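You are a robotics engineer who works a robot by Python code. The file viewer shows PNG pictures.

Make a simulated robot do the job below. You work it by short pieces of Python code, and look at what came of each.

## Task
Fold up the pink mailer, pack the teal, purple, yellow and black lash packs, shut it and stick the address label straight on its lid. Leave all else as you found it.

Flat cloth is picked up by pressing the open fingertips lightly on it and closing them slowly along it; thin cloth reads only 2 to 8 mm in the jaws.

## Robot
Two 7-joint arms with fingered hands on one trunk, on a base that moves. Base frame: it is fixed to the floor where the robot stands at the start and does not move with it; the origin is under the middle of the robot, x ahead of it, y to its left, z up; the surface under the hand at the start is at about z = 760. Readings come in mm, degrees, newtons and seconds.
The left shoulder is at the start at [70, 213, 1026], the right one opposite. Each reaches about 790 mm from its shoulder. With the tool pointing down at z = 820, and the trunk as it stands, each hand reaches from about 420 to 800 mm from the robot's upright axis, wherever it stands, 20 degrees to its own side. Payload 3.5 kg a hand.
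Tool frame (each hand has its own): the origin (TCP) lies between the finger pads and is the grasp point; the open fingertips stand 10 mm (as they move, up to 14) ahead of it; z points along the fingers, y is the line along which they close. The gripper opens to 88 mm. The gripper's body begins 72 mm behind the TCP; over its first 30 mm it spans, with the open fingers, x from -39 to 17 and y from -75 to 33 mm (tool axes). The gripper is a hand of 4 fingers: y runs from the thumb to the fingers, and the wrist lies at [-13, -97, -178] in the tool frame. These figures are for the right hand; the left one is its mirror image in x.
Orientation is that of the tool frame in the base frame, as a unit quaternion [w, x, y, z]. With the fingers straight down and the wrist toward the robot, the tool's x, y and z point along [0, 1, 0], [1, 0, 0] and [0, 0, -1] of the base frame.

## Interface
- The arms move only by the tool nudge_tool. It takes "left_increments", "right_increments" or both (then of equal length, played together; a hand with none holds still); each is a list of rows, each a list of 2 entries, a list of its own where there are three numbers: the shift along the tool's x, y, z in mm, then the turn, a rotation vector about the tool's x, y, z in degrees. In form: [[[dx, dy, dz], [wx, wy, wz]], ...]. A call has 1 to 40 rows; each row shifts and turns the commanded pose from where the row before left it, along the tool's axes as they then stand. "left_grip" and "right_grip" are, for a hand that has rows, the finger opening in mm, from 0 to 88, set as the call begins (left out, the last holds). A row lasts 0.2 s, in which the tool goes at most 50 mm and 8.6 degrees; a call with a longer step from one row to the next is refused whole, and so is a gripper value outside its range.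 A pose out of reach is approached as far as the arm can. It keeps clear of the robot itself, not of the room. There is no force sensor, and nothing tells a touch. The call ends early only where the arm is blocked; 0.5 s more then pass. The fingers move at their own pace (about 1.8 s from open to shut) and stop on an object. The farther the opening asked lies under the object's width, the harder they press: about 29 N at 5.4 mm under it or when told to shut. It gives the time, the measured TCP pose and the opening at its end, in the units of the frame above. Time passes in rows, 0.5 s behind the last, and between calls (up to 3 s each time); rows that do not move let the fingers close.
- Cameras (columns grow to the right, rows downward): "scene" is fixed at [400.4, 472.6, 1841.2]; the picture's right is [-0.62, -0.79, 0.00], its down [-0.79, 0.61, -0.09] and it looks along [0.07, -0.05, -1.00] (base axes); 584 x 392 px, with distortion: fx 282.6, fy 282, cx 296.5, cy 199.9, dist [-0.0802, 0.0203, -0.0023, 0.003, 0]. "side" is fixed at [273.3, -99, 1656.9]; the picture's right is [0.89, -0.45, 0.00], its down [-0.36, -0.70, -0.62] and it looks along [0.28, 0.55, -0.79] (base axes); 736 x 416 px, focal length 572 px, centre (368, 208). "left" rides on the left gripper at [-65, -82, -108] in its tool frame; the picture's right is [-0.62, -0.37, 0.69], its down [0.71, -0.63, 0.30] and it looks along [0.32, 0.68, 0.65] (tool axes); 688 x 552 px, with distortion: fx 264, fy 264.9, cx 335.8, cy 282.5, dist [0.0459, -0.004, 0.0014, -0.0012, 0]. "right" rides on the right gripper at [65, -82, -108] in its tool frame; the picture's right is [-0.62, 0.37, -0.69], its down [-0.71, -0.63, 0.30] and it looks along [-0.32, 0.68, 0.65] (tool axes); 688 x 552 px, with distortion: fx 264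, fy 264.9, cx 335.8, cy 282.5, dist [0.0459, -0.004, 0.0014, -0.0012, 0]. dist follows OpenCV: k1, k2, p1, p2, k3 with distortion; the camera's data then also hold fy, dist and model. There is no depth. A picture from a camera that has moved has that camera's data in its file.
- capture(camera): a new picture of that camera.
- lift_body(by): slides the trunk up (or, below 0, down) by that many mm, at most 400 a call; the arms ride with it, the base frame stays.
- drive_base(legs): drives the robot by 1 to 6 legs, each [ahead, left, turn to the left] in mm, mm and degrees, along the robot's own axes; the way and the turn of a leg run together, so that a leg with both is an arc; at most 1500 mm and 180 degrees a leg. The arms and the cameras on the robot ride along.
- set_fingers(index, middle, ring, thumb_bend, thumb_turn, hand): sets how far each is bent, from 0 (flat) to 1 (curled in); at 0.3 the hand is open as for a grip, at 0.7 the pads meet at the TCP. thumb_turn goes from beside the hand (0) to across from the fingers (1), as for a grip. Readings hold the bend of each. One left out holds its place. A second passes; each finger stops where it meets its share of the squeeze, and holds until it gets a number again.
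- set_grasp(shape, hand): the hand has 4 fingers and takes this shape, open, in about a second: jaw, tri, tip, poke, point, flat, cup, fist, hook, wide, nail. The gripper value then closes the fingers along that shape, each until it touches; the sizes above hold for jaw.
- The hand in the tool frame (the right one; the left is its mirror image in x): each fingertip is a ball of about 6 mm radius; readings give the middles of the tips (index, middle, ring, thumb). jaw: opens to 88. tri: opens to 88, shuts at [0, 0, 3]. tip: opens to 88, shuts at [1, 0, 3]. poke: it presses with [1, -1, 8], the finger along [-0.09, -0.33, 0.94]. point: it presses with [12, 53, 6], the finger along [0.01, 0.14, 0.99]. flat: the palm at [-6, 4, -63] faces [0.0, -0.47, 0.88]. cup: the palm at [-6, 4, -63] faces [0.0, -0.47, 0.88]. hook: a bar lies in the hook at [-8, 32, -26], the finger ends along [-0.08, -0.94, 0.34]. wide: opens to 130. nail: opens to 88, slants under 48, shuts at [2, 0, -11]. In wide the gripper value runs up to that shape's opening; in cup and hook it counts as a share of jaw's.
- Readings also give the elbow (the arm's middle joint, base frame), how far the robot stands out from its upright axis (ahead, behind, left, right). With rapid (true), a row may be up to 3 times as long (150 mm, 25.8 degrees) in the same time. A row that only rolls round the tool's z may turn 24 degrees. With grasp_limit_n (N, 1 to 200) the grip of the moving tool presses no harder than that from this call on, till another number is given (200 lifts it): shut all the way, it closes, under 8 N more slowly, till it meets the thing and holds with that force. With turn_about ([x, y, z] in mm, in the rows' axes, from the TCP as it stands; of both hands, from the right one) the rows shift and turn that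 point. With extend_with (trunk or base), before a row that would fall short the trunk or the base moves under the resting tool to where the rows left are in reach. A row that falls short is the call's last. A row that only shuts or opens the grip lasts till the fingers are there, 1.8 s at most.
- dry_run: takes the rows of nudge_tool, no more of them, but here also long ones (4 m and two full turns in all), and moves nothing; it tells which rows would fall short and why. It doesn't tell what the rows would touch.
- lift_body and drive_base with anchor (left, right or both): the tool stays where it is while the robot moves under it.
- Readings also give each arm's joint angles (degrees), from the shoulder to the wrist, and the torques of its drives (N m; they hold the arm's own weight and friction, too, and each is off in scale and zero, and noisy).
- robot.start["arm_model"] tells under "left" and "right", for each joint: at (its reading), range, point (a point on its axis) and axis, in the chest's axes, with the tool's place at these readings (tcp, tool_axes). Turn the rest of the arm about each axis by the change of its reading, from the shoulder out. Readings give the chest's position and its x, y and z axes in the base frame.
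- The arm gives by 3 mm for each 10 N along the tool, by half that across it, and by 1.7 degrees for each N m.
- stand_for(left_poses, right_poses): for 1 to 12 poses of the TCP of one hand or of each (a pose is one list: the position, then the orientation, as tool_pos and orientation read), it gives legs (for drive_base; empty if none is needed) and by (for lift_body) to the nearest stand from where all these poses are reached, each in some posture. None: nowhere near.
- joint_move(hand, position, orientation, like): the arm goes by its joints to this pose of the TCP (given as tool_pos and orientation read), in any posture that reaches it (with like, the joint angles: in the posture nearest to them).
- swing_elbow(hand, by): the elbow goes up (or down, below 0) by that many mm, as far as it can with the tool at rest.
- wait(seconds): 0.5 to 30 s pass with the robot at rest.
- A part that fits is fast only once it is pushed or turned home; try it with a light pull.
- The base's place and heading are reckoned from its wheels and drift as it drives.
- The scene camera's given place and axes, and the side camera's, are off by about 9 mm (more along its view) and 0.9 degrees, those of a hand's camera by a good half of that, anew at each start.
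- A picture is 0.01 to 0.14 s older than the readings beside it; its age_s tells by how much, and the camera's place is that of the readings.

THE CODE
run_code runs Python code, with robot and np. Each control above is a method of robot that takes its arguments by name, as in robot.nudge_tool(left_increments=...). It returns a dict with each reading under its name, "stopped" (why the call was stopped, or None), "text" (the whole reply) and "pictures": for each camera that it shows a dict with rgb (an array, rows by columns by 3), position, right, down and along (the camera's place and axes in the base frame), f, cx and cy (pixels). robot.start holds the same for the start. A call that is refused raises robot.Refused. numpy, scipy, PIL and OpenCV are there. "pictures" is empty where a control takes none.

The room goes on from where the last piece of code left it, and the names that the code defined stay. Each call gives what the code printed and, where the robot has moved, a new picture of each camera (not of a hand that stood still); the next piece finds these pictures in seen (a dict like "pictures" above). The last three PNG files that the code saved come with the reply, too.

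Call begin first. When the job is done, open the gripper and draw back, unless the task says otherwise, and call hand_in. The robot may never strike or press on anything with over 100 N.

Request:
begin()

```text
The code runs in /workdir/runs/start0.
t: 0.0
left_tool_pos: [313.1, 467.9, 976.0]
left_orientation: [0.0, 0.707, 0.707, -0.001]
left_grip_width: 87.6
left_shape: jaw
left_bend: [0.3, 0.3, 0.3, 0.3, 0.97]
left_fingertips: [[-5.7, 49.7, 2.7], [9.1, 50.1, 2.9], [23.5, 50.3, 0.2], [0.4, -50.6, 0.8]]
left_joint angles: [166.4, 5.0, -79.3, 121.9, -56.2, -25.5, -41.0]
left_joint torques: [6.06, -5.16, -1.17, -3.27, -0.49, 0.34, 0.1]
left_elbow: [142.4, 267.9, 1307.0]
right_tool_pos: [558.7, 52.2, 1058.8]
right_orientation: [-0.001, 0.707, 0.707, -0.001]
right_grip_width: 87.6
right_shape: jaw
right_bend: [0.3, 0.3, 0.3, 0.3, 0.97]
right_fingertips: [[4.8, 48.8, 1.5], [-9.3, 50.9, 3.2], [-22.7, 50.0, 0.3], [-0.4, -49.4, 1.2]]
right_joint angles: [151.3, -15.9, 39.8, 67.4, 41.4, -41.4, 1.4]
right_joint torques: [10.56, 6.57, 1.25, -4.75, -0.12, 0.38, 0.05]
right_elbow: [222.5, -115.4, 1260.6]
trunk travel left (down, up): [-589.0, 251.0]
robot x, y, heading: [-0.6, -0.8, -0.1]
stands out: [623.0, 265.0, 531.0, 277.0]
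chest position: [2.6, 1.0, 1024.9]
chest axes: [[1.0, 0.0, -0.0023], [0.0, 1.0, -0.0017], [0.0023, 0.0017, 1.0]]
at 0 s; pictures: scene, right, left, side
```

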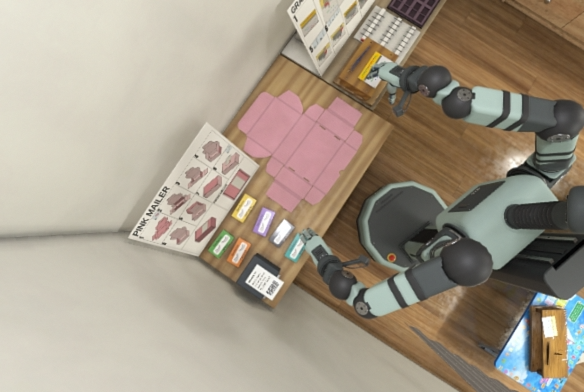

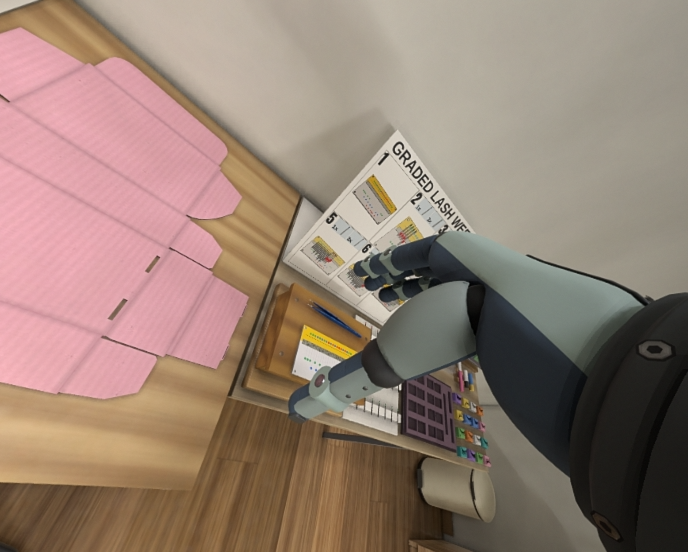

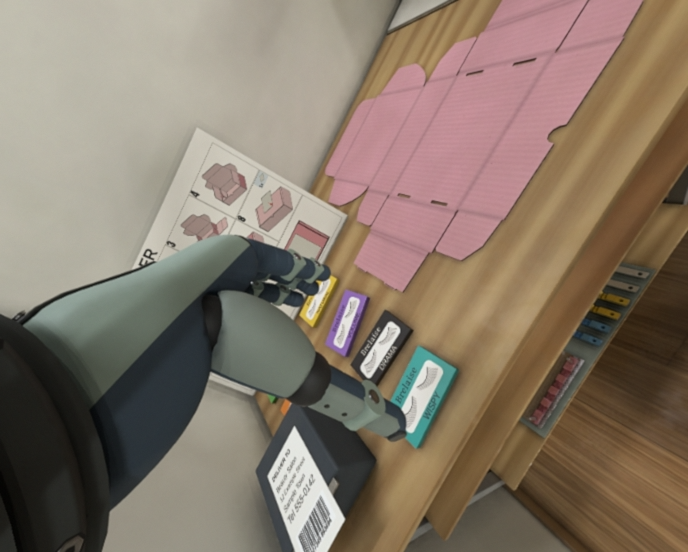

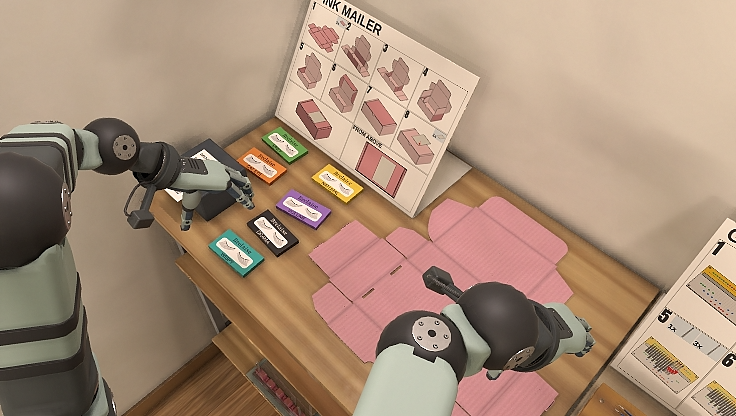

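```python
import cv2, time
from PIL import Image
print(robot.start.keys())
for k,v in robot.start['pictures'].items():
    print(k,{a:(b if a!='rgb' else b.shape) for a,b in v.items()})
print(robot.start['arm_model'])
def up(img,box=None,s=3,name='a.png'):
    if box is not None:
        img=img[box[1]:box[3],box[0]:box[2]]
    im=cv2.resize(img,None,fx=s,fy=s,interpolation=cv2.INTER_CUBIC)
    Image.fromarray(im).save(name)
P=robot.start['pictures']
up(P['side']['rgb'],(260,0,500,230),5,'a.png')
up(P['scene']['rgb'],(110,30,420,330),4,'b.png')
```

```text
dict_keys(['stopped', 'text', 't', 'left_tool_pos', 'left_orientation', 'left_grip_width', 'left_shape', 'left_bend', 'left_fingertips', 'left_joint angles', 'left_joint torques', 'left_elbow', 'right_tool_pos', 'right_orientation', 'right_grip_width', 'right_shape', 'right_bend', 'right_fingertips', 'right_joint angles', 'right_joint torques', 'right_elbow', 'trunk travel left (down, up)', 'robot x, y, heading', 'stands out', 'chest position', 'chest axes', 'pictures', 'arm_model'])
scene {'position': array([ 400.4,  472.6, 1841.2]), 'right': array([-0.6156, -0.7881,  0.    ]), 'down': array([-0.7852,  0.6134, -0.0854]), 'along': array([ 0.0673, -0.0525, -0.9964]), 'f': 282.6, 'cx': 296.5, 'cy': 199.9, 'fy': 282.0, 'dist': array([-0.0802,  0.0203, -0.0023,  0.003 ,  0.    ]), 'model': 'radial', 'age_s': 0.048, 'rgb': (392, 584, 3)}
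right {'position': array([ 476.2,  117. , 1168. ]), 'right': array([ 0.3704, -0.6179,  0.6935]), 'down': array([-0.6296, -0.716 , -0.3016]), 'along': array([ 0.683 , -0.3249, -0.6543]), 'f': 264.0, 'cx': 335.8, 'cy': 282.5, 'fy': 264.9, 'dist': array([ 0.0459, -0.004 ,  0.0014, -0.0012,  0.    ]), 'model': 'radial', 'age_s': 0.038, 'rgb': (552, 688, 3)}
left {'position': array([ 229.1,  402.9, 1082.9]), 'right': array([-0.369 , -0.6212, -0.6913]), 'down': array([-0.631 ,  0.7135, -0.3045]), 'along': array([ 0.6825,  0.3238, -0.6553]), 'f': 264.0, 'cx': 335.8, 'cy': 282.5, 'fy': 264.9, 'dist': array([ 0.0459, -0.004 ,  0.0014, -0.0012,  0.    ]), 'model': 'radial', 'age_s': 0.043, 'rgb': (552, 688, 3)}
side {'position': array([ 273.3,  -99. , 1656.9]), 'right': array([ 0.8918, -0.4524,  0.    ]), 'down': array([-0.3563, -0.7025, -0.6161]), 'along': array([ 0.2787,  0.5495, -0.7877]), 'f': 571.5, 'cx': 368.0, 'cy': 208.0, 'age_s': 0.043, 'rgb': (416, 736, 3)}
{'left': {'at': [166.38, 5.01, -79.29, 121.88, -56.22, -25.52, -40.97], 'range': [[-66.0, 170.0], [-23.0, 147.0], [-147.0, 147.0], [2.0, 144.0], [-84.0, 84.0], [-115.0, 115.0], [-172.0, 172.0]], 'point': [[67.7, 143.7, 0.6], [67.7, 211.2, 0.7], [88.2, 218.7, 86.4], [140.9, 264.7, 283.0], [152.1, 456.0, 167.9], [210.3, 476.5, 130.2], [243.5, 476.6, 86.4]], 'axis': [[0.0, -1.0, -0.0017], [-0.9724, -0.0004, 0.2332], [-0.2323, -0.0856, -0.9689], [-0.9593, 0.1847, 0.2137], [0.2821, 0.5898, 0.7566], [0.522, -0.7561, 0.3947], [-0.6048, -0.0018, 0.7964]], 'slides': [False, False, False, False, False, False, False], 'tcp': [307.8, 464.3, -47.3], 'tool_axes': [[0.0001, 1.0, 0.0024], [1.0, -0.0001, 0.0037], [0.0038, 0.0024, -1.0]]}, 'right': {'at': [151.3, -15.93, 39.76, 67.4, 41.35, -41.44, 1.41], 'range': [[-66.0, 170.0], [-23.0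, 147.0], [-147.0, 147.0], [2.0, 144.0], [-84.0, 84.0], [-115.0, 115.0], [-172.0, 172.0]], 'point': [[67.7, -147.1, 0.1], [67.7, -214.6, 0.0], [108.4, -190.4, 74.8], [220.5, -116.2, 234.2], [386.3, 33.5, 228.0], [457.2, 34.7, 213.7], [490.4, 34.9, 169.9]], 'axis': [[0.0, -1.0, -0.0017], [0.8782, 0.0008, -0.4782], [0.4599, 0.2731, 0.845], [-0.6626, 0.739, 0.1218], [-0.1973, -0.0154, -0.9802], [0.02, -0.9997, 0.0117], [0.6042, 0.0028, -0.7968]], 'slides': [False, False, False, False, False, False, False], 'tcp': [554.6, 47.9, 36.2], 'tool_axes': [[-0.0004, 1.0, 0.0032], [1.0, 0.0004, 0.003], [0.003, 0.0032, -1.0]]}}
at 0 s; pictures: a.png, b.png
```

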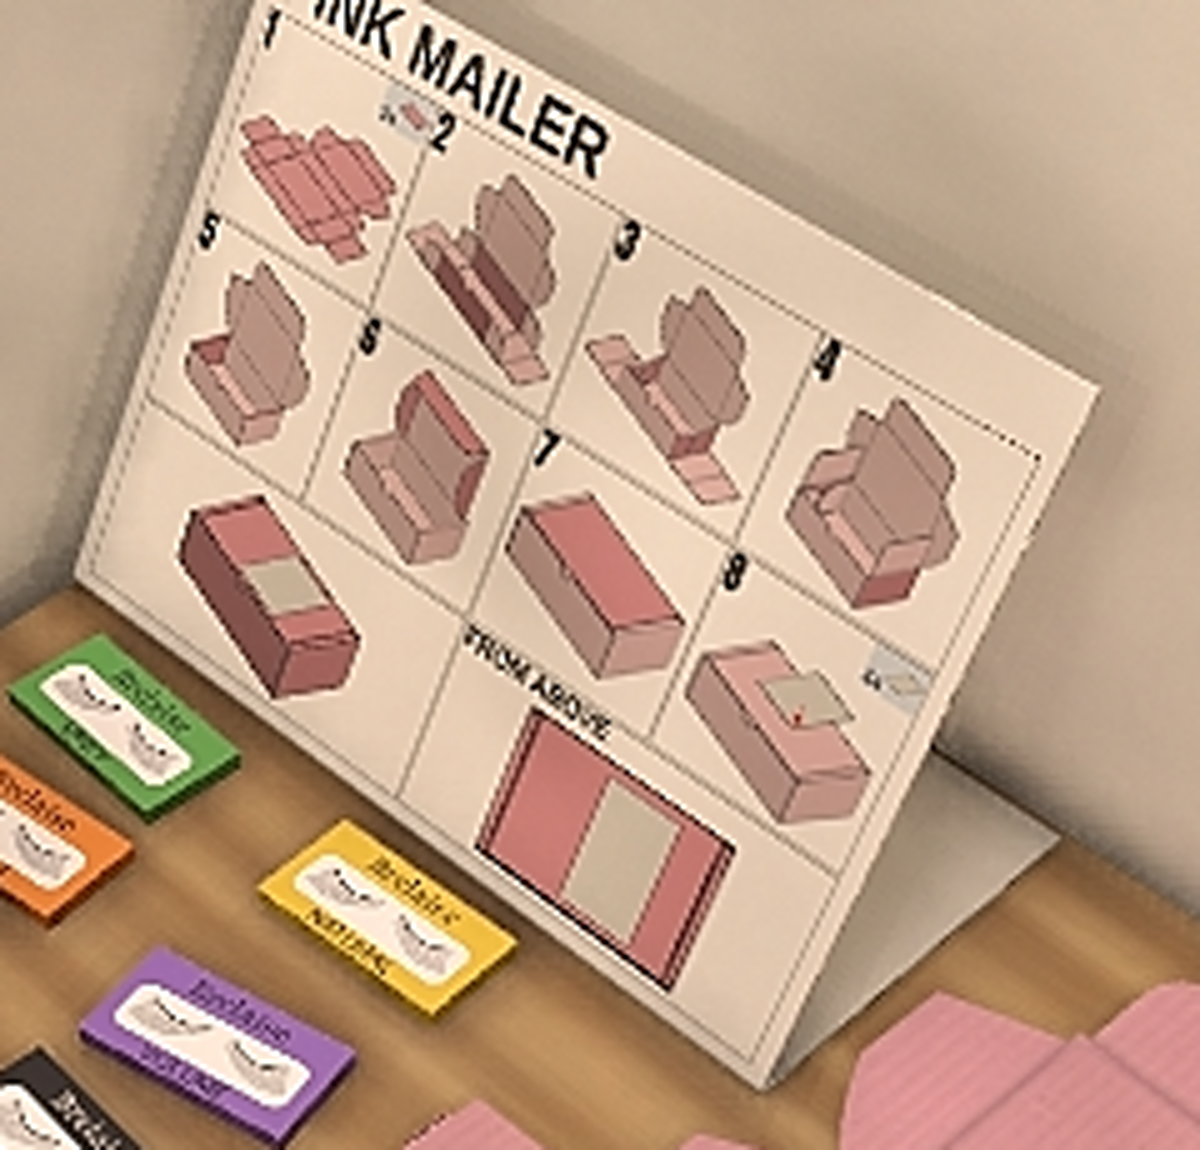

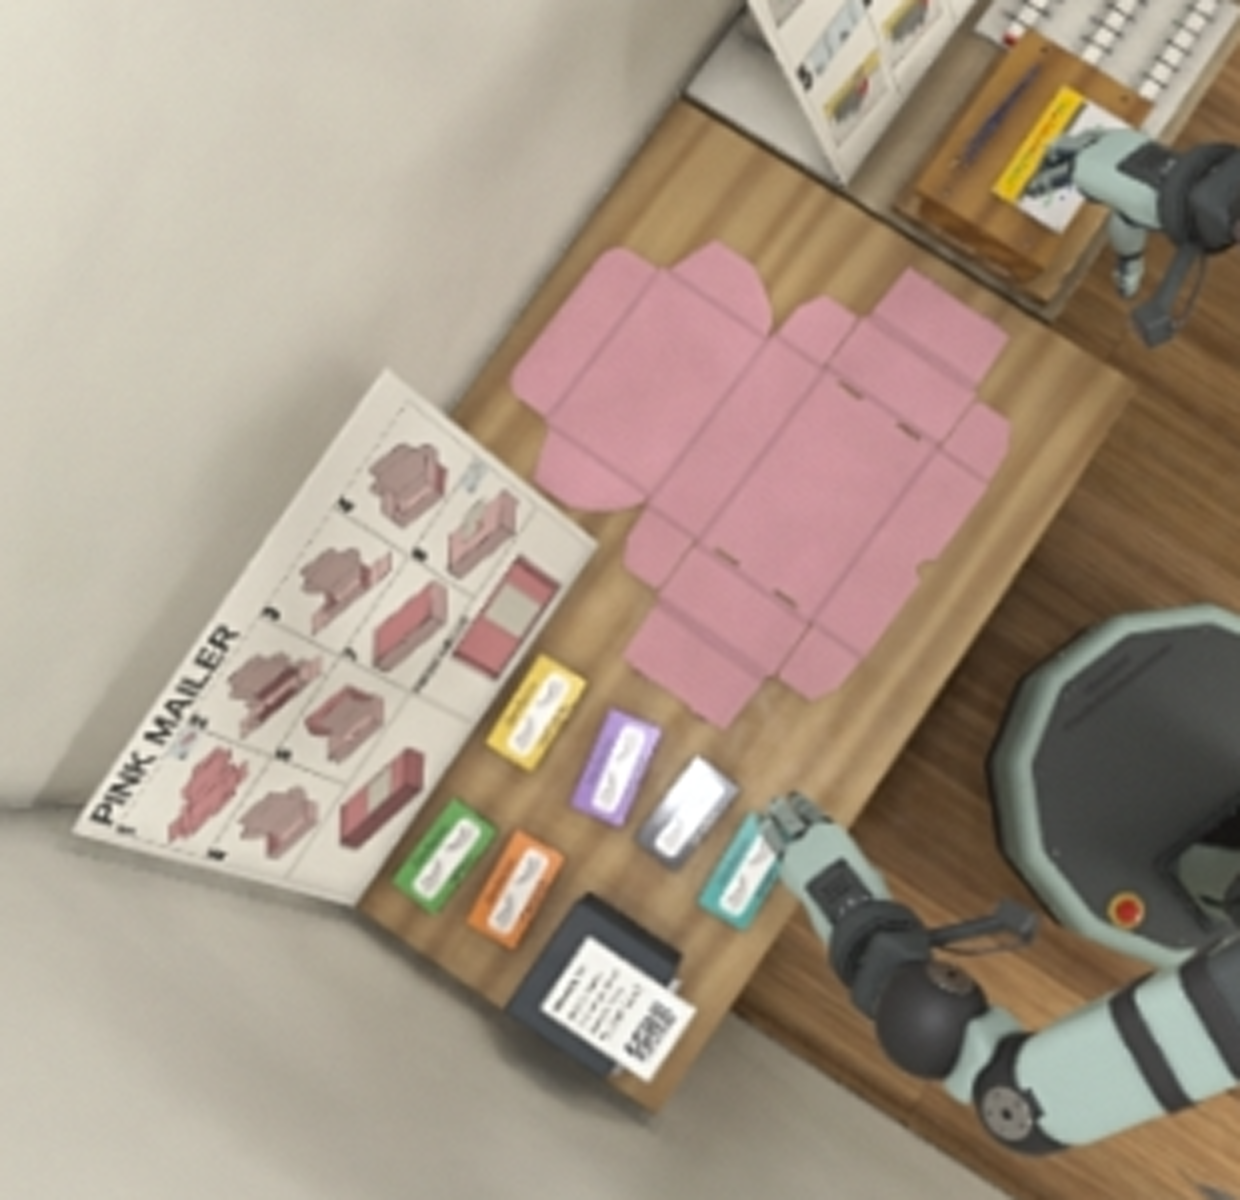

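```python
from scipy.spatial.transform import Rotation as Rot
from PIL import ImageDraw
def proj(c,X):
    X=np.asarray(X,float); d=X-c['position']
    x=d@c['right']; y=d@c['down']; z=d@c['along']
    zz=np.where(z>1e-6,z,np.nan)
    x=x/zz;y=y/zz
    if 'dist' in c and c['dist'] is not None:
        k1,k2,p1,p2,k3=c['dist']; r2=x*x+y*y
        f=1+k1*r2+k2*r2**2+k3*r2**3
        x,y=x*f+2*p1*x*y+p2*(r2+2*x*x), y*f+p1*(r2+2*y*y)+2*p2*x*y
        x=np.where(r2<5,x,np.nan)
    return np.stack([c['f']*x+c['cx'],c.get('fy',c['f'])*y+c['cy']],-1)
def ray(c,uv):
    uv=np.asarray(uv,float).reshape(-1,2)
    K=np.array([[c['f'],0,c['cx']],[0,c.get('fy',c['f']),c['cy']],[0,0,1]])
    if 'dist' in c and c['dist'] is not None:
        n=cv2.undistortPointsIter(uv.reshape(-1,1,2),K,np.array(c['dist']),None,None,(3,50,1e-8)).reshape(-1,2)
    else: n=(uv-[c['cx'],c['cy']])/c['f']
    d=n[:,:1]*c['right']+n[:,1:]*c['down']+c['along']
    return d/np.linalg.norm(d,axis=1,keepdims=True)
def onz(c,uv,z=760):
    d=ray(c,uv); t=(z-c['position'][2])/d[:,2]
    return (c['position']+d*t[:,None]).squeeze()
def tri(obs):
    A=np.zeros((3,3));b=np.zeros(3)
    for c,uv in obs:
        d=ray(c,uv)[0];M=np.eye(3)-np.outer(d,d);A+=M;b+=M@c['position']
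    X=np.linalg.solve(A,b)
    return X,[np.round(proj(c,X)-np.array(uv),1) for c,uv in obs]
def rect(c,xr,yr,z=760,s=1.5,grid=50,name=None):
    # up = +x, left = +y
    xs=np.arange(xr[1],xr[0],-1/s); ys=np.arange(yr[1],yr[0],-1/s)
    X,Y=np.meshgrid(xs,ys,indexing='ij')
    uv=np.nan_to_num(proj(c,np.stack([X,Y,np.full_like(X,z)],-1)),nan=-10).astype(np.float32)
    im=cv2.remap(c['rgb'],uv[...,0],uv[...,1],cv2.INTER_CUBIC)
    im=Image.fromarray(im); d=ImageDraw.Draw(im,'RGBA')
    if grid:
        for x in np.arange(np.ceil(xr[0]/grid)*grid,xr[1],grid):
            d.line([(0,(xr[1]-x)*s),(im.size[0],(xr[1]-x)*s)],fill=(0,0,255,70)); d.text((2,(xr[1]-x)*s),str(int(x)),fill=(0,0,160,255))
        for y in np.arange(np.ceil(yr[0]/grid)*grid,yr[1],grid):
            d.line([((yr[1]-y)*s,0),((yr[1]-y)*s,im.size[1])],fill=(0,0,255,70)); d.text(((yr[1]-y)*s+2,2),str(int(y)),fill=(0,0,160,255))
    if name: im.save(name)
    return im
rect(P['scene'],(150,950),(-100,1000),name='a.png',s=1.2)
rect(P['side'],(150,950),(-100,1000),name='b.png',s=1.2)
rect(P['left'],(150,950),(-100,1000),name='c.png',s=1.2)
```

```text
at 0 s; pictures: a.png, b.png, c.png
```

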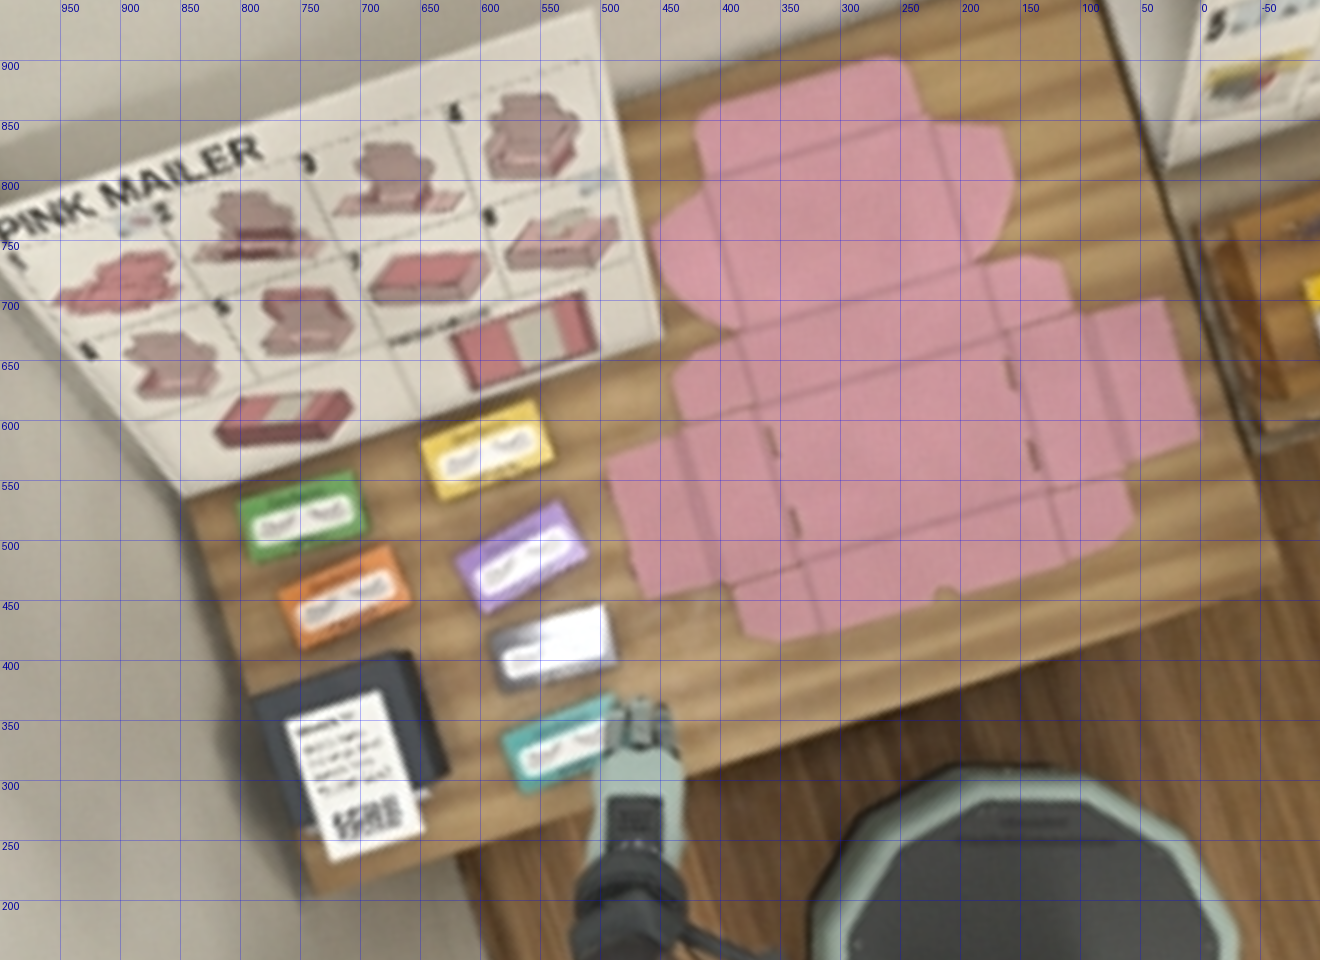

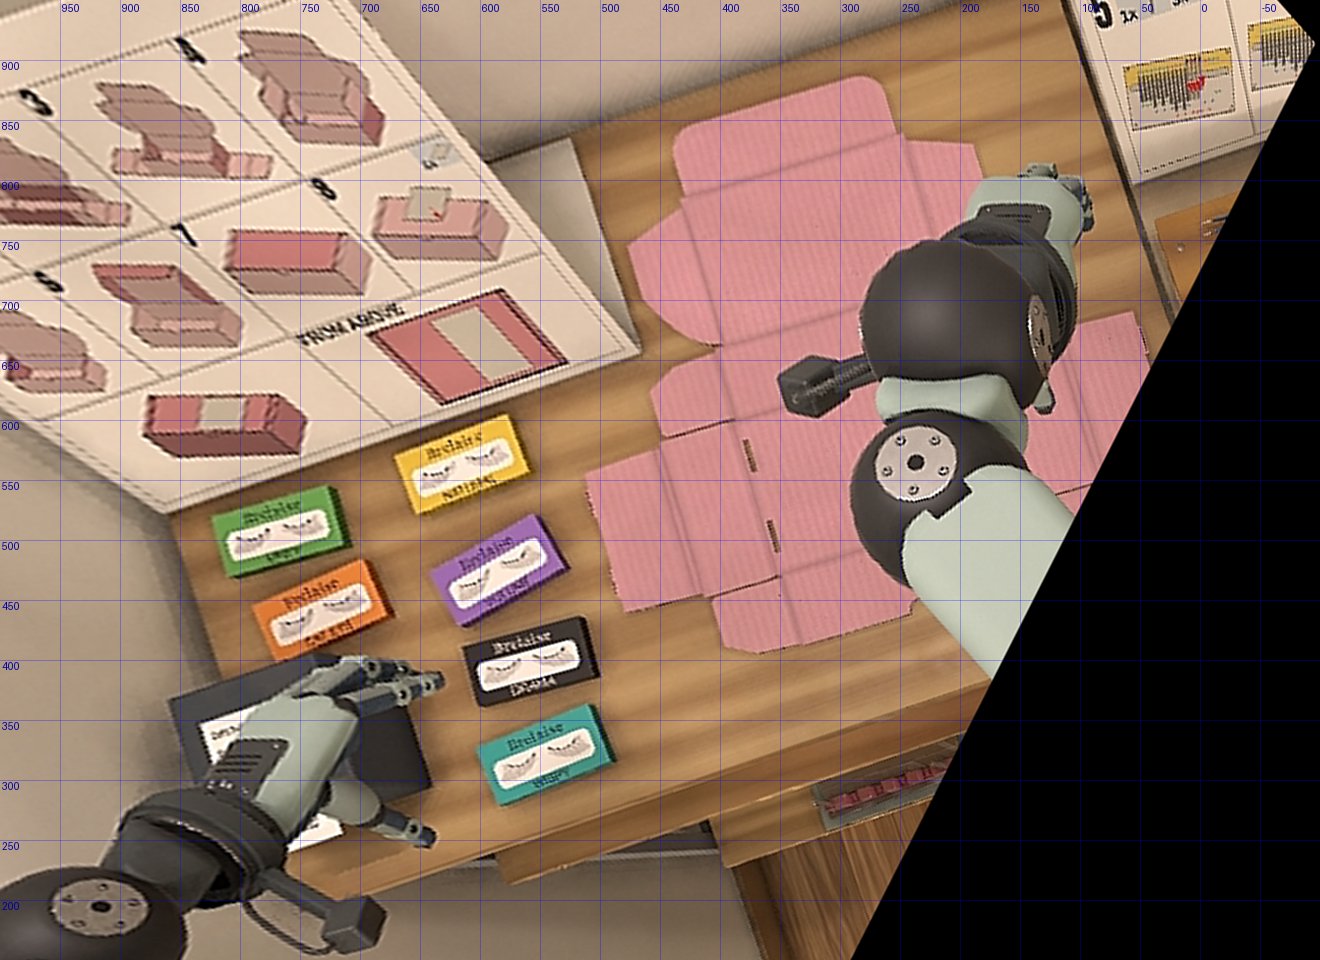

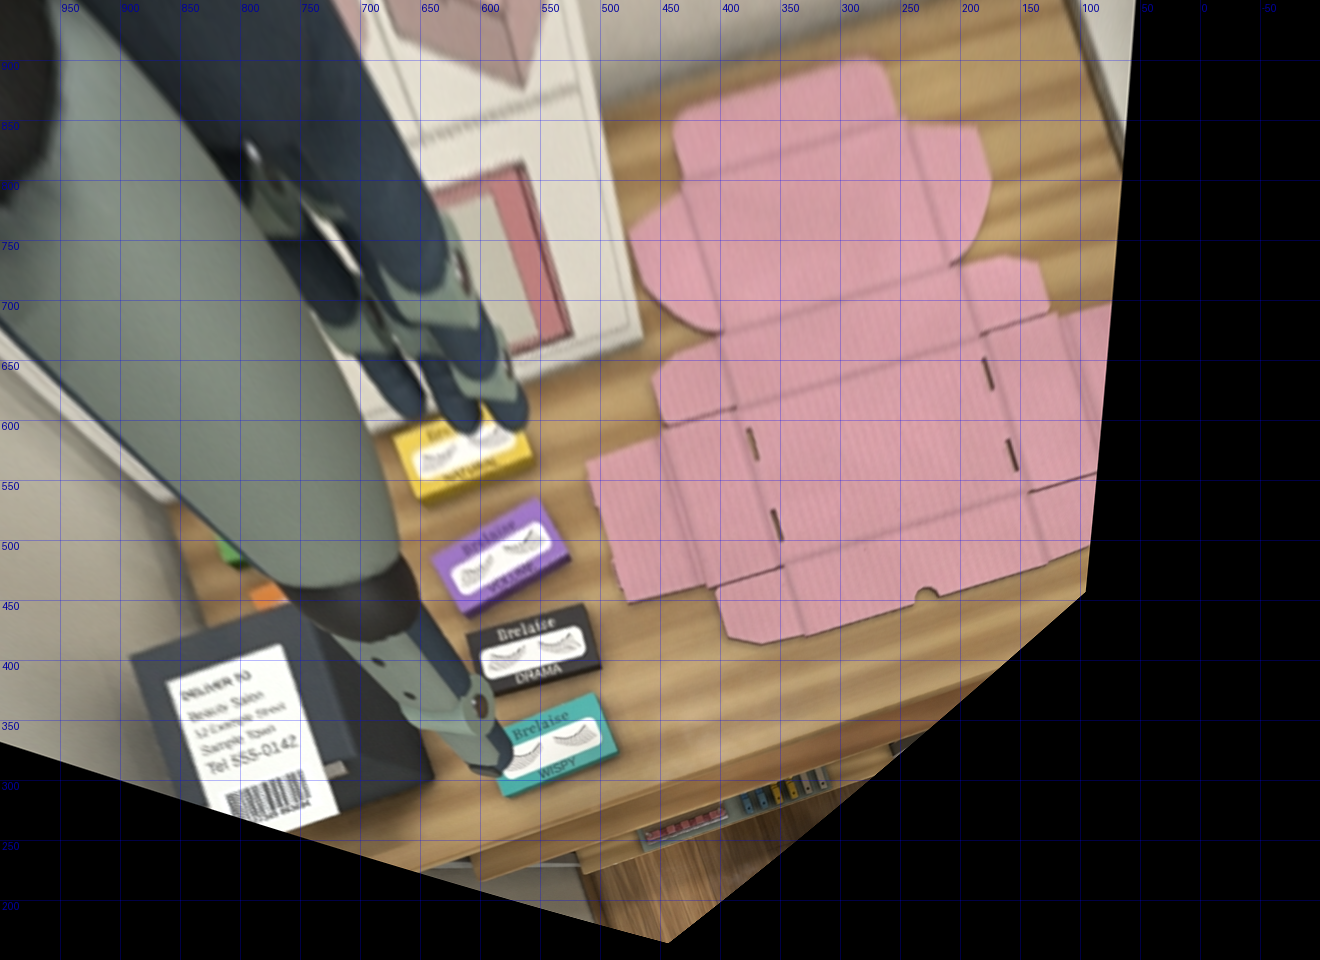

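```python
TH=np.radians(17.7)
RT=Rot.from_rotvec([0,0,TH]).as_matrix()   # table frame -> base
def t2b(p): return np.asarray(p,float)@RT.T
def b2t(p): return np.asarray(p,float)@RT
def q2R(q): return Rot.from_quat([q[1],q[2],q[3],q[0]]).as_matrix()
def R2q(R):
    q=Rot.from_matrix(R).as_quat(); return [float(q[3]),float(q[0]),float(q[1]),float(q[2])]
S={'r':robot.start}; cmd={}
def meas(h,r=None):
    r=r or S['r']; return b2t(r[h+'_tool_pos']), RT.T@q2R(r[h+'_orientation'])
def sync(hs=('left','right')):
    for h in hs: cmd[h]=meas(h)
def upd(r):
    S['r']=r
    if r.get('stopped'): print('STOPPED:',r['stopped'])
    return r
def camT(c):
    c=dict(c)
    for k in ('position','right','down','along'): c[k]=b2t(c[k])
    return c
r=upd(robot.drive_base(legs=[[0,0,17.8]]))
print(r['text'])
r=upd(robot.drive_base(legs=[[50,70,0]]))
print(r['text'])
sync()
print(cmd)
```

```text
t: 1.5
left_tool_pos: [155.4, 539.1, 975.4]
left_orientation: [0.0, 0.591, 0.807, -0.001]
left_grip_width: 87.6
left_shape: jaw
left_bend: [0.3, 0.3, 0.3, 0.3, 0.97]
left_fingertips: [[-5.7, 49.7, 2.7], [9.1, 50.1, 2.9], [23.5, 50.3, 0.2], [0.4, -50.6, 0.8]]
left_joint angles: [166.4, 5.0, -79.2, 121.9, -56.2, -25.6, -40.9]
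left_joint torques: [5.86, -4.73, -1.41, -3.5, -0.46, 0.21, 0.05]
left_elbow: [56.8, 296.8, 1309.4]
right_tool_pos: [518.7, 218.0, 1058.8]
right_orientation: [-0.001, 0.591, 0.807, -0.002]
right_grip_width: 87.6
right_shape: jaw
right_bend: [0.3, 0.3, 0.3, 0.3, 0.97]
right_fingertips: [[4.8, 48.8, 1.5], [-9.3, 50.9, 3.2], [-22.7, 50.0, 0.3], [-0.4, -49.4, 1.2]]
right_joint angles: [151.2, -16.0, 39.7, 67.3, 41.3, -41.5, 1.3]
right_joint torques: [10.96, 5.82, 1.59, -4.9, -0.05, 0.31, 0.09]
right_elbow: [248.1, -40.9, 1261.4]
trunk travel left (down, up): [-589.0, 251.0]
robot x, y, heading: [-3.1, 0.5, 17.6]
stands out: [624.0, 265.0, 530.0, 277.0]
chest position: [2.5, 1.2, 1024.9]
chest axes: [[0.9531, 0.3027, -0.0025], [-0.3027, 0.9531, -0.0012], [0.002, 0.0019, 1.0]]
t: 3.2
left_tool_pos: [183.6, 622.2, 975.9]
left_orientation: [0.0, 0.59, 0.807, -0.001]
left_grip_width: 87.6
left_shape: jaw
left_bend: [0.3, 0.3, 0.3, 0.3, 0.97]
left_fingertips: [[-5.7, 49.7, 2.7], [9.1, 50.1, 2.9], [23.5, 50.3, 0.2], [0.4, -50.6, 0.8]]
left_joint angles: [166.4, 4.9, -79.3, 121.9, -56.2, -25.6, -40.9]
left_joint torques: [6.38, -5.38, -1.27, -3.2, -0.49, 0.36, 0.03]
left_elbow: [81.0, 379.0, 1309.4]
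right_tool_pos: [544.7, 300.8, 1058.8]
right_orientation: [0.0, 0.59, 0.807, -0.001]
right_grip_width: 87.6
right_shape: jaw
right_bend: [0.3, 0.3, 0.3, 0.3, 0.97]
right_fingertips: [[4.8, 48.8, 1.5], [-9.3, 50.9, 3.2], [-22.7, 50.0, 0.3], [-0.4, -49.4, 1.2]]
right_joint angles: [151.4, -15.9, 39.7, 67.5, 41.4, -41.5, 1.4]
right_joint torques: [10.78, 6.61, 1.5, -4.64, -0.12, 0.43, 0.07]
right_elbow: [275.2, 42.7, 1259.7]
trunk travel left (down, up): [-589.0, 251.0]
robot x, y, heading: [28.5, 81.7, 17.7]
stands out: [623.0, 265.0, 530.0, 277.0]
chest position: [29.3, 84.3, 1025.6]
chest axes: [[0.9528, 0.3036, -0.002], [-0.3036, 0.9528, -0.0013], [0.0016, 0.0019, 1.0]]
{'left': (array([364.07801847, 536.92550365, 975.9       ]), array([[ 7.19662335e-04,  9.99998435e-01, -1.61590024e-03],
       [ 9.99999044e-01, -7.21568898e-04, -1.17960336e-03],
       [-1.18076750e-03, -1.61504978e-03, -9.99997999e-01]])), 'right': (array([ 610.36785357,  120.95376527, 1058.8       ]), array([[ 7.19662335e-04,  9.99998435e-01, -1.61590024e-03],
       [ 9.99999044e-01, -7.21568898e-04, -1.17960336e-03],
       [-1.18076750e-03, -1.61504978e-03, -9.99997999e-01]]))}
at 3 s; pictures: scene, right, left, side
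```

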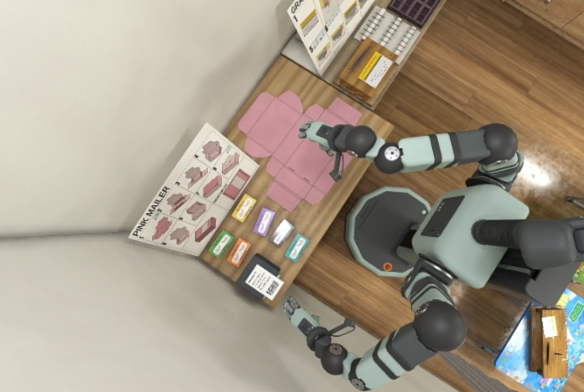

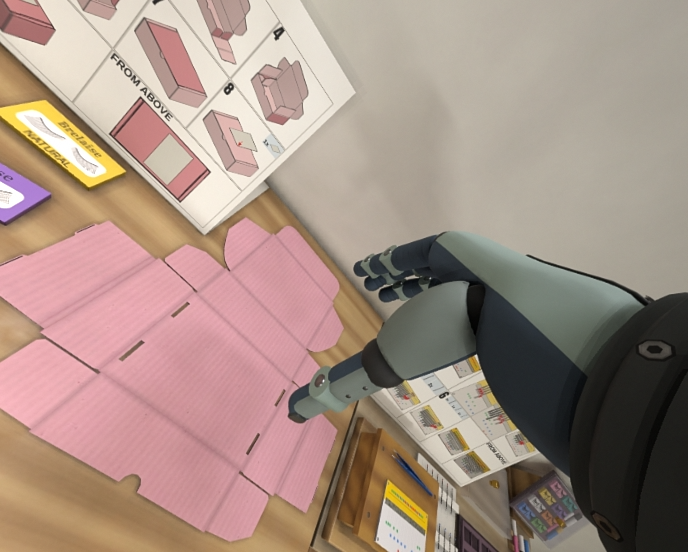

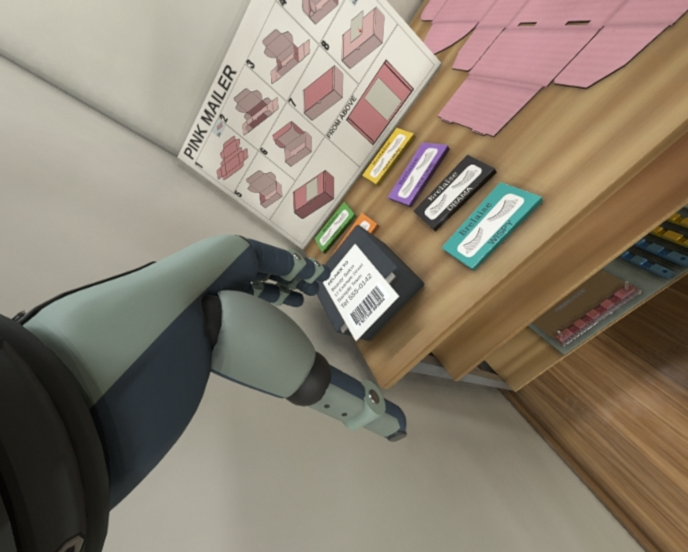

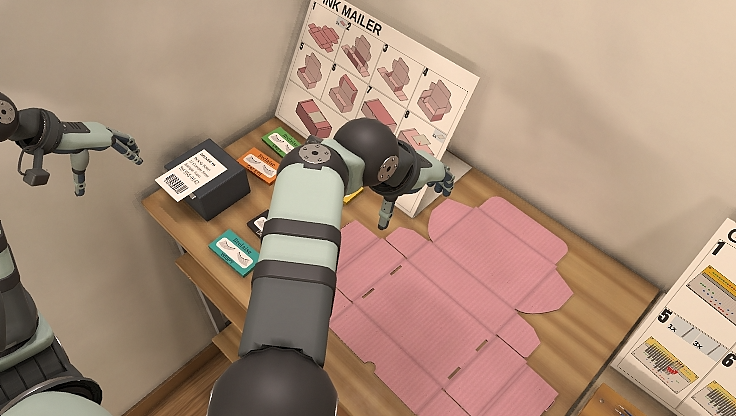

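```python
R0=np.array([[0,1,0],[1,0,0],[0,0,-1.]])
def ori(yaw=0,pitch=0,roll=0):
    # pitch>0: fingers tilt toward tool +y (forward); roll>0: fingers tilt to the left
    return Rot.from_euler('ZYX',[yaw,-pitch,roll],degrees=True).as_matrix()@R0
def unori(R):
    e=Rot.from_matrix(R@R0.T).as_euler('ZYX',degrees=True); return np.round([e[0],-e[1],e[2]],1)
def interp(a,b,n):
    rv=Rot.from_matrix(a[1].T@b[1]).as_rotvec()
    return [(a[0]+(b[0]-a[0])*k/n, a[1]@Rot.from_rotvec(rv*k/n).as_matrix()) for k in range(1,n+1)]
def nsteps(a,b,v,w):
    ang=np.degrees(Rot.from_matrix(a[1].T@b[1]).magnitude())
    return max(1,int(np.ceil(np.linalg.norm(b[0]-a[0])/v-1e-9)),int(np.ceil(ang/w-1e-9)))
def torows(start,poses):
    rows=[];a=start
    for b in poses:
        rows.append([(a[1].T@(b[0]-a[0])).tolist(),np.degrees(Rot.from_matrix(a[1].T@b[1]).as_rotvec()).tolist()]); a=b
    return rows
def norm_wp(h,w,prev):
    if w is None: return prev
    if len(w)==2: return (np.array(w[0],float) if w[0] is not None else prev[0], w[1] if w[1] is not None else prev[1])
    return (np.array(w,float),prev[1])
def plan(L=None,R=None,v=30,w=6):
    W={h:x for h,x in (('left',L),('right',R)) if x is not None}
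    n=max(len(x) for x in W.values())
    cur={h:cmd[h] for h in W}; out={h:[] for h in W}
    for i in range(n):
        nx={h:norm_wp(h,W[h][i] if i<len(W[h]) else None,cur[h]) for h in W}
        m=max(nsteps(cur[h],nx[h],v,w) for h in W)
        for h in W: out[h]+=interp(cur[h],nx[h],m); cur[h]=nx[h]
    return out
def status(hs=('left','right')):
    r=S['r']
    for h in hs:
        p,Rm=meas(h); e=p-cmd[h][0]
        print(h[0].upper(),np.round(p,1),unori(Rm),'err',np.round(e,1),round(np.degrees(Rot.from_matrix(Rm.T@cmd[h][1]).magnitude()),1),'g',r[h+'_grip_width'],'J',np.round(r[h+'_joint angles']).astype(int).tolist(),'elb',np.round(b2t(r[h+'_elbow'])))
def go(L=None,R=None,v=30,w=6,lg=None,rg=None,quiet=False,**kw):
    out=plan(L,R,v,w); n=len(next(iter(out.values())))
    for i in range(0,n,40):
        a=dict(kw)
        for h in out: a[h+'_increments']=torows(cmd[h],out[h][i:i+40])
        if i==0:
            if lg is not None: a['left_grip']=lg
            if rg is not None: a['right_grip']=rg
        r=upd(robot.nudge_tool(**a))
        for h in out: cmd[h]=out[h][min(i+40,n)-1]
        if r.get('stopped'):
            status(list(out)); print(r['text'][:400]); sync(list(out)); raise RuntimeError('stopped')
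    if not quiet: status(list(out))
    return r
def dry(L=None,R=None,v=100,w=20):
    out=plan(L,R,v,w)
    r=robot.dry_run(**{h+'_increments':torows(cmd[h],out[h]) for h in out})
    print(r['text']); return r
dry(L=[([560,400,1000],ori(20,10))],R=[([560,-130,1000],ori(0,0))])
r=go(L=[([560,400,1000],ori(20,10))],R=[([560,-130,1000],ori(0,0))])
print(r['text']); print(r['pictures'].keys())
```

```text
left hand would fall short: row 3 (row 3: the arm would meet the robot's body; short by 70.0 mm and 7.0 degrees; another posture of the arm reaches the last pose; with extend_with the robot looks for a place from which the rows are in reach)
left fingertips at the last pose, as now bent (base frame): [[452.0, 577.0, 1007.0], [445.0, 589.0, 1006.0], [436.0, 599.0, 1009.0], [372.0, 521.0, 991.0]]
right fingertips at the last pose, as now bent (base frame): [[618.0, 66.0, 999.0], [623.0, 53.0, 998.0], [627.0, 39.0, 1001.0], [525.0, 31.0, 1000.0]]
L [501.1 438.  991.4] [14.3  7.2  0.3] err [-58.9  38.   -8.6] 6.4 g 87.6 J [156, -19, -60, 124, -50, -4, -2] elb [ 250.  211. 1284.]
R [ 571.6  -76.7 1012.7] [-0.  -0.1 -0.1] err [11.6 53.3 12.7] 0.1 g 87.6 J [162, 15, 31, 107, 36, -21, -7] elb [ 230. -205. 1294.]
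t: 5.8
left_tool_pos: [344.2, 569.6, 991.4]
left_orientation: [0.028, 0.484, 0.873, 0.056]
left_grip_width: 87.6
left_shape: jaw
left_bend: [0.3, 0.3, 0.3, 0.3, 0.97]
left_fingertips: [[-5.7, 49.7, 2.7], [9.1, 50.1, 2.9], [23.5, 50.3, 0.2], [0.4, -50.6, 0.8]]
left_joint angles: [156.2, -19.0, -59.7, 124.0, -49.8, -3.9, -1.6]
left_joint torques: [10.88, -0.24, -2.98, -3.51, -0.07, 0.46, 0.05]
left_elbow: [173.7, 277.1, 1283.6]
left hand out of reach, approached as far as the arm can: row 7 (row 7: the arm would meet the robot's body; short by 15.0 mm and 1.0 degrees)
right_tool_pos: [567.9, 100.7, 1012.7]
right_orientation: [0.0, 0.59, 0.807, -0.001]
right_grip_width: 87.6
right_shape: jaw
right_bend: [0.3, 0.3, 0.3, 0.3, 0.97]
right_fingertips: [[4.8, 48.8, 1.5], [-9.3, 50.9, 3.2], [-22.7, 50.0, 0.3], [-0.4, -49.4, 1.2]]
right_joint angles: [162.2, 15.3, 31.3, 106.8, 36.4, -20.7, -6.7]
right_joint torques: [8.71, -0.08, 3.4, -4.43, -0.23, 0.36, 0.05]
right_elbow: [281.7, -124.9, 1293.6]
left joints allow a turn about the tool's z of: [110.0, 0.0]
right joints allow a turn about the tool's z of: [70.0, -150.0]
trunk travel left (down, up): [-589.0, 251.0]
robot x, y, heading: [28.5, 81.6, 17.7]
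stands out: [584.0, 265.0, 412.0, 343.0]
chest position: [30.6, 84.8, 1025.2]
chest axes: [[0.9528, 0.3035, -0.0024], [-0.3035, 0.9528, -0.0001], [0.0023, 0.0008, 1.0]]
dict_keys([])
at 6 s; pictures: scene, right, left, side
```

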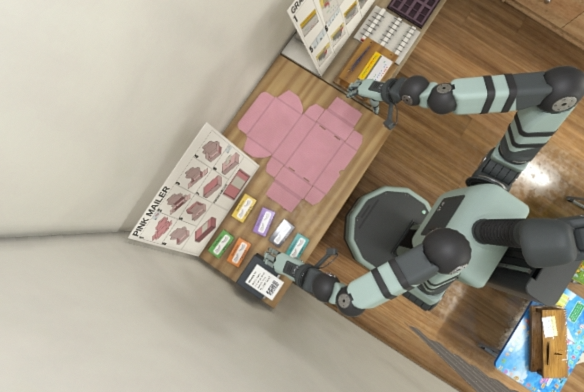

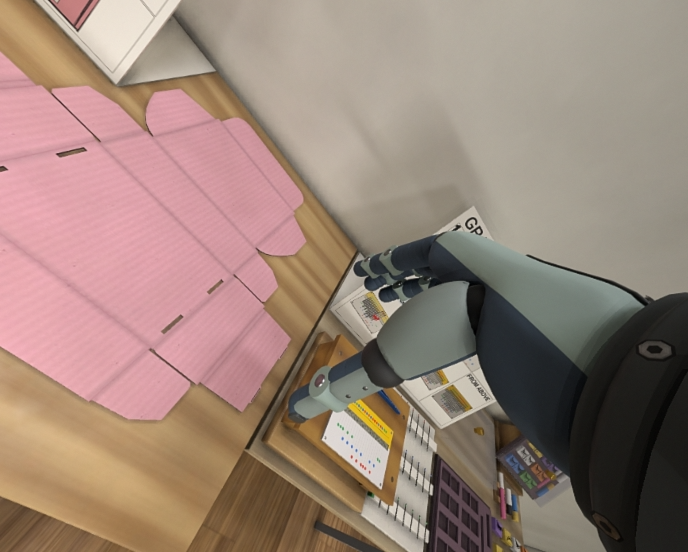

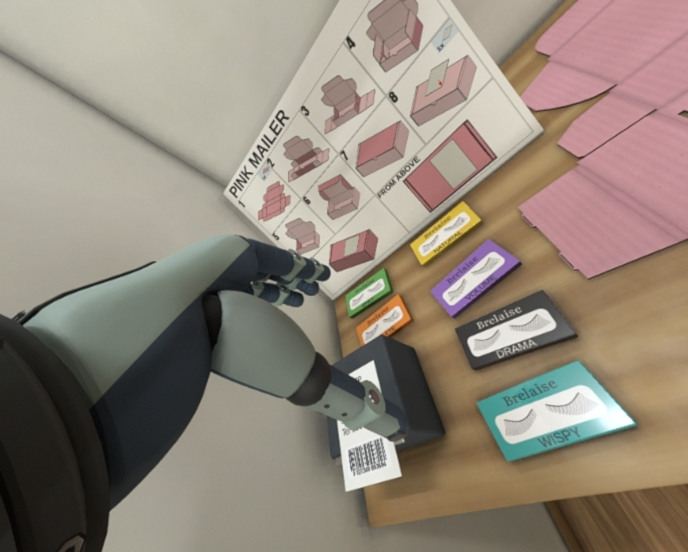

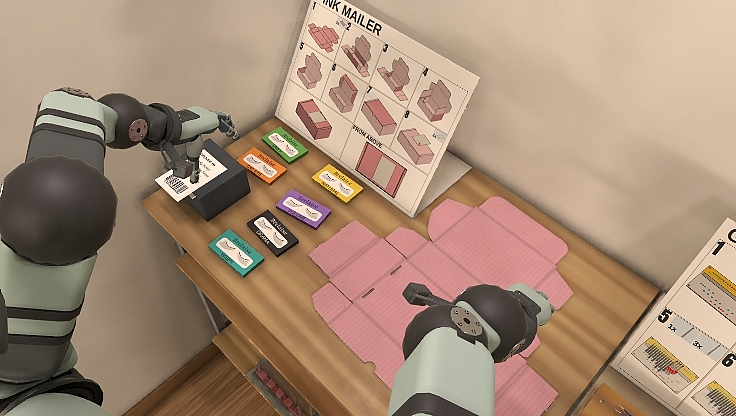

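```python
AM=robot.start['arm_model']
def chestT(r=None):
    r=r or S['r']; return b2t(r['chest position']), RT.T@np.array(r['chest axes']).T
def rotm(a,t):
    K=np.array([[0,-a[2],a[1]],[a[2],0,-a[0]],[-a[1],a[0],0]]); return np.eye(3)+np.sin(t)*K+(1-np.cos(t))*K@K
AMN={h:dict(at=np.array(AM[h]['at']),pt=np.array(AM[h]['point']),ax=np.array([np.array(a)/np.linalg.norm(a) for a in AM[h]['axis']]),rg=np.array(AM[h]['range']),tcp=np.array(AM[h]['tcp']),R=np.array(AM[h]['tool_axes']).T) for h in AM}
def fk(h,q,ch=None,full=False):
    m=AMN[h]; cp,cR=ch or chestT(); Rm=cR.copy(); t=cp.copy(); pts=[];axs=[]
    for i in range(7):
        pts.append(Rm@m['pt'][i]+t); axs.append(Rm@m['ax'][i])
        Ri=rotm(m['ax'][i],np.radians(q[i]-m['at'][i]))
        t=Rm@(m['pt'][i]-Ri@m['pt'][i])+t; Rm=Rm@Ri
    p=Rm@m['tcp']+t; Rt=Rm@m['R']
    return (p,Rt,np.array(pts),np.array(axs)) if full else (p,Rt)
def ik(h,p,Rm,q0,ch=None,it=80,center=0.0,margin=2):
    m=AMN[h]; q=np.array(q0,float); lo=m['rg'][:,0]+margin; hi=m['rg'][:,1]-margin; mid=(lo+hi)/2; half=(hi-lo)/2
    for k in range(it):
        pp,RR,pts,axs=fk(h,q,ch,True)
        e=np.r_[(p-pp)/200,Rot.from_matrix(Rm@RR.T).as_rotvec()]
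        J=np.vstack([np.cross(axs,pp-pts).T/200,axs.T])
        Ji=J.T@np.linalg.inv(J@J.T+1e-3*np.eye(6))
        dq=Ji@e
        if center and k<it-12:
            x=(q-mid)/half; dq+=(np.eye(7)-Ji@J)@(-center*x**3)
        elif np.linalg.norm(e)<1e-4: break
        dq=dq*min(1,0.3/max(np.abs(dq).max(),1e-9))
        q=np.clip(q+np.degrees(dq),lo,hi)
    pp,RR,pts,axs=fk(h,q,ch,True)
    return q,np.linalg.norm(pp-p),np.degrees(Rot.from_matrix(Rm@RR.T).magnitude()),pts[3]
for h in ('left','right'):
    print(fk(h,S['r'][h+'_joint angles'])[0],meas(h)[0])
    print(np.round(fk(h,np.zeros(7),(np.zeros(3),np.eye(3)),True)[2]),np.round(fk(h,np.zeros(7),(np.zeros(3),np.eye(3)),True)[3],2),fk(h,np.zeros(7),(np.zeros(3),np.eye(3))))
rng=np.random.default_rng(0)
cp,cR=chestT()
for dz in (0,120,240):
  for yaw in (0,45,90):
    sols=[]
    for k in range(8):
        q0=rng.uniform(AMN['right']['rg'][:,0],AMN['right']['rg'][:,1])
        q,e,ea,el=ik('right',np.array([620,0,780.]),ori(yaw,0),q0,(cp+[0,0,dz],cR),center=0.3)
        if e<1 and ea<1 and not any(np.abs(q-s).max()<15 for s in sols): sols.append(q); print(dz,yaw,np.round(q),np.round(el))
```

```text
[499.36007415 437.57503241 995.0798725 ] [501.08331335 437.98780015 991.4       ]
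[[  68.  144.    1.]
 [  68.  211.    1.]
 [  68.  211.  -88.]
 [  40.  212. -294.]
 [  69.  212. -516.]
 [  69.  212. -588.]
 [  69.  212. -643.]] [[ 0. -1. -0.]
 [ 1. -0.  0.]
 [-0. -0.  1.]
 [ 0.  1.  0.]
 [ 1. -0.  0.]
 [-0. -1. -0.]
 [-0. -0.  1.]] (array([  39.84595204,  199.78167637, -788.72694405]), array([[ 3.70284235e-05,  7.99947699e-01, -6.00003289e-01],
       [ 1.00000143e+00,  1.00308199e-03,  1.38752676e-03],
       [ 1.70614535e-03, -6.00080305e-01, -8.00008955e-01]]))
[ 570.04090038  -77.29871628 1013.45374618] [ 571.63258444  -76.72736414 1012.7       ]
[[  68. -147.    0.]
 [  68. -215.   -0.]
 [  68. -214.  -89.]
 [  39. -214. -295.]
 [  69. -214. -517.]
 [  69. -214. -589.]
 [  69. -213. -644.]] [[ 0. -1. -0.]
 [-1. -0. -0.]
 [ 0.  0. -1.]
 [-0.  1.  0.]
 [-1. -0. -0.]
 [ 0. -1. -0.]
 [ 0.  0. -1.]] (array([  39.86775212, -200.68577867, -789.34566221]), array([[-4.83081052e-05,  8.00066757e-01, -5.99920611e-01],
       [ 1.00000377e+00,  1.06215850e-03,  1.32200233e-03],
       [ 1.69008656e-03, -5.99917674e-01, -8.00070467e-01]]))
0 0 [116.  12.  50.  95.  49.  15.  -8.] [ 395. -181. 1135.]
0 45 [121.  17.  32.  93.   8.  -6. -52.] [ 382. -213. 1149.]
0 45 [111.  26.  52.  92.  27.  -4. -65.] [ 385. -254. 1106.]
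0 90 [111.  15.  32.  70.  -2. -46. -89.] [ 401. -204. 1107.]
120 0 [ 91.  15.  59.  85.  46.  31. -23.] [ 414. -195. 1138.]
120 90 [ 94.   9.  24.  56. -17. -42. -85.] [ 417. -177. 1140.]
120 90 [  48.  -18. -139.   50.   39.   98.  113.] [351. -69. 971.]
240 0 [ 74.   9.  55.  65.  30.  31. -35.] [ 402. -167. 1168.]
240 45 [ 78.  13.  40.  60.   2.  -1. -72.] [ 403. -189. 1181.]
at 6 s; pictures: none, as the robot has not moved
```

```python
def go(L=None,R=None,v=30,w=6,lg=None,rg=None,quiet=False,check=True,**kw):
    out=plan(L,R,v,w); n=len(next(iter(out.values())))
    if check:
        k=max(1,int(np.ceil(n/40))); idx=list(range(n-1,-1,-k))[::-1]
        d=robot.dry_run(**{h+'_increments':torows(cmd[h],[out[h][i] for i in idx]) for h in out})
        if 'short' in d['text']:
            print(len(idx),'rows;',d['text'][:600]); raise RuntimeError('dry run short')
    for i in range(0,n,40):
        a=dict(kw)
        for h in out: a[h+'_increments']=torows(cmd[h],out[h][i:i+40])
        if i==0:
            if lg is not None: a['left_grip']=lg
            if rg is not None: a['right_grip']=rg
        r=upd(robot.nudge_tool(**a))
        for h in out: cmd[h]=out[h][min(i+40,n)-1]
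        bad=[l for l in r['text'].split('\n') if 'out of reach' in l or 'blocked' in l]
        if r.get('stopped') or bad:
            status(list(out)); print(bad); sync(list(out)); raise RuntimeError('stopped')
    if not quiet: status(list(out))
    return r
r=upd(robot.lift_body(by=130)); sync(); status()
r=upd(robot.swing_elbow(hand='left',by=-120)); r=upd(robot.swing_elbow(hand='right',by=-120)); sync(); status()
r=go(L=[([580,420,1020],ori(10,15))],R=[([560,-130,1000],ori(0,0))])
```

```text
L [ 501.6  437.8 1122.6] [14.3  7.2  0.3] err [0. 0. 0.] 0.0 g 87.6 J [156, -19, -60, 124, -50, -4, -2] elb [ 249.  210. 1412.]
R [ 572.1  -76.2 1142.4] [-0.  -0.3 -0. ] err [0. 0. 0.] 0.0 g 87.6 J [162, 16, 32, 107, 37, -21, -7] elb [ 234. -210. 1423.]
L [ 500.4  438.7 1124. ] [14.3  7.2  0.3] err [0. 0. 0.] 0.0 g 87.6 J [156, -19, -60, 124, -50, -4, -2] elb [ 249.  212. 1416.]
R [ 570.9  -76.2 1141.9] [-0.  -0.1 -0.1] err [0. 0. 0.] 0.0 g 87.6 J [134, 32, 78, 100, 81, -4, -22] elb [ 315. -279. 1337.]
L [ 580.9  419.9 1018.7] [ 9.7 14.9  0.2] err [ 0.9 -0.1 -1.3] 0.3 g 87.6 J [142, -10, -42, 120, -38, 23, -2] elb [ 324.  254. 1377.]
R [ 558.  -128.  1001.7] [-0.  -0.3 -0. ] err [-2.   2.   1.7] 0.3 g 87.6 J [128, 44, 60, 119, 63, 13, -19] elb [ 310. -332. 1288.]
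at 12 s; pictures: scene, right, left, side
```

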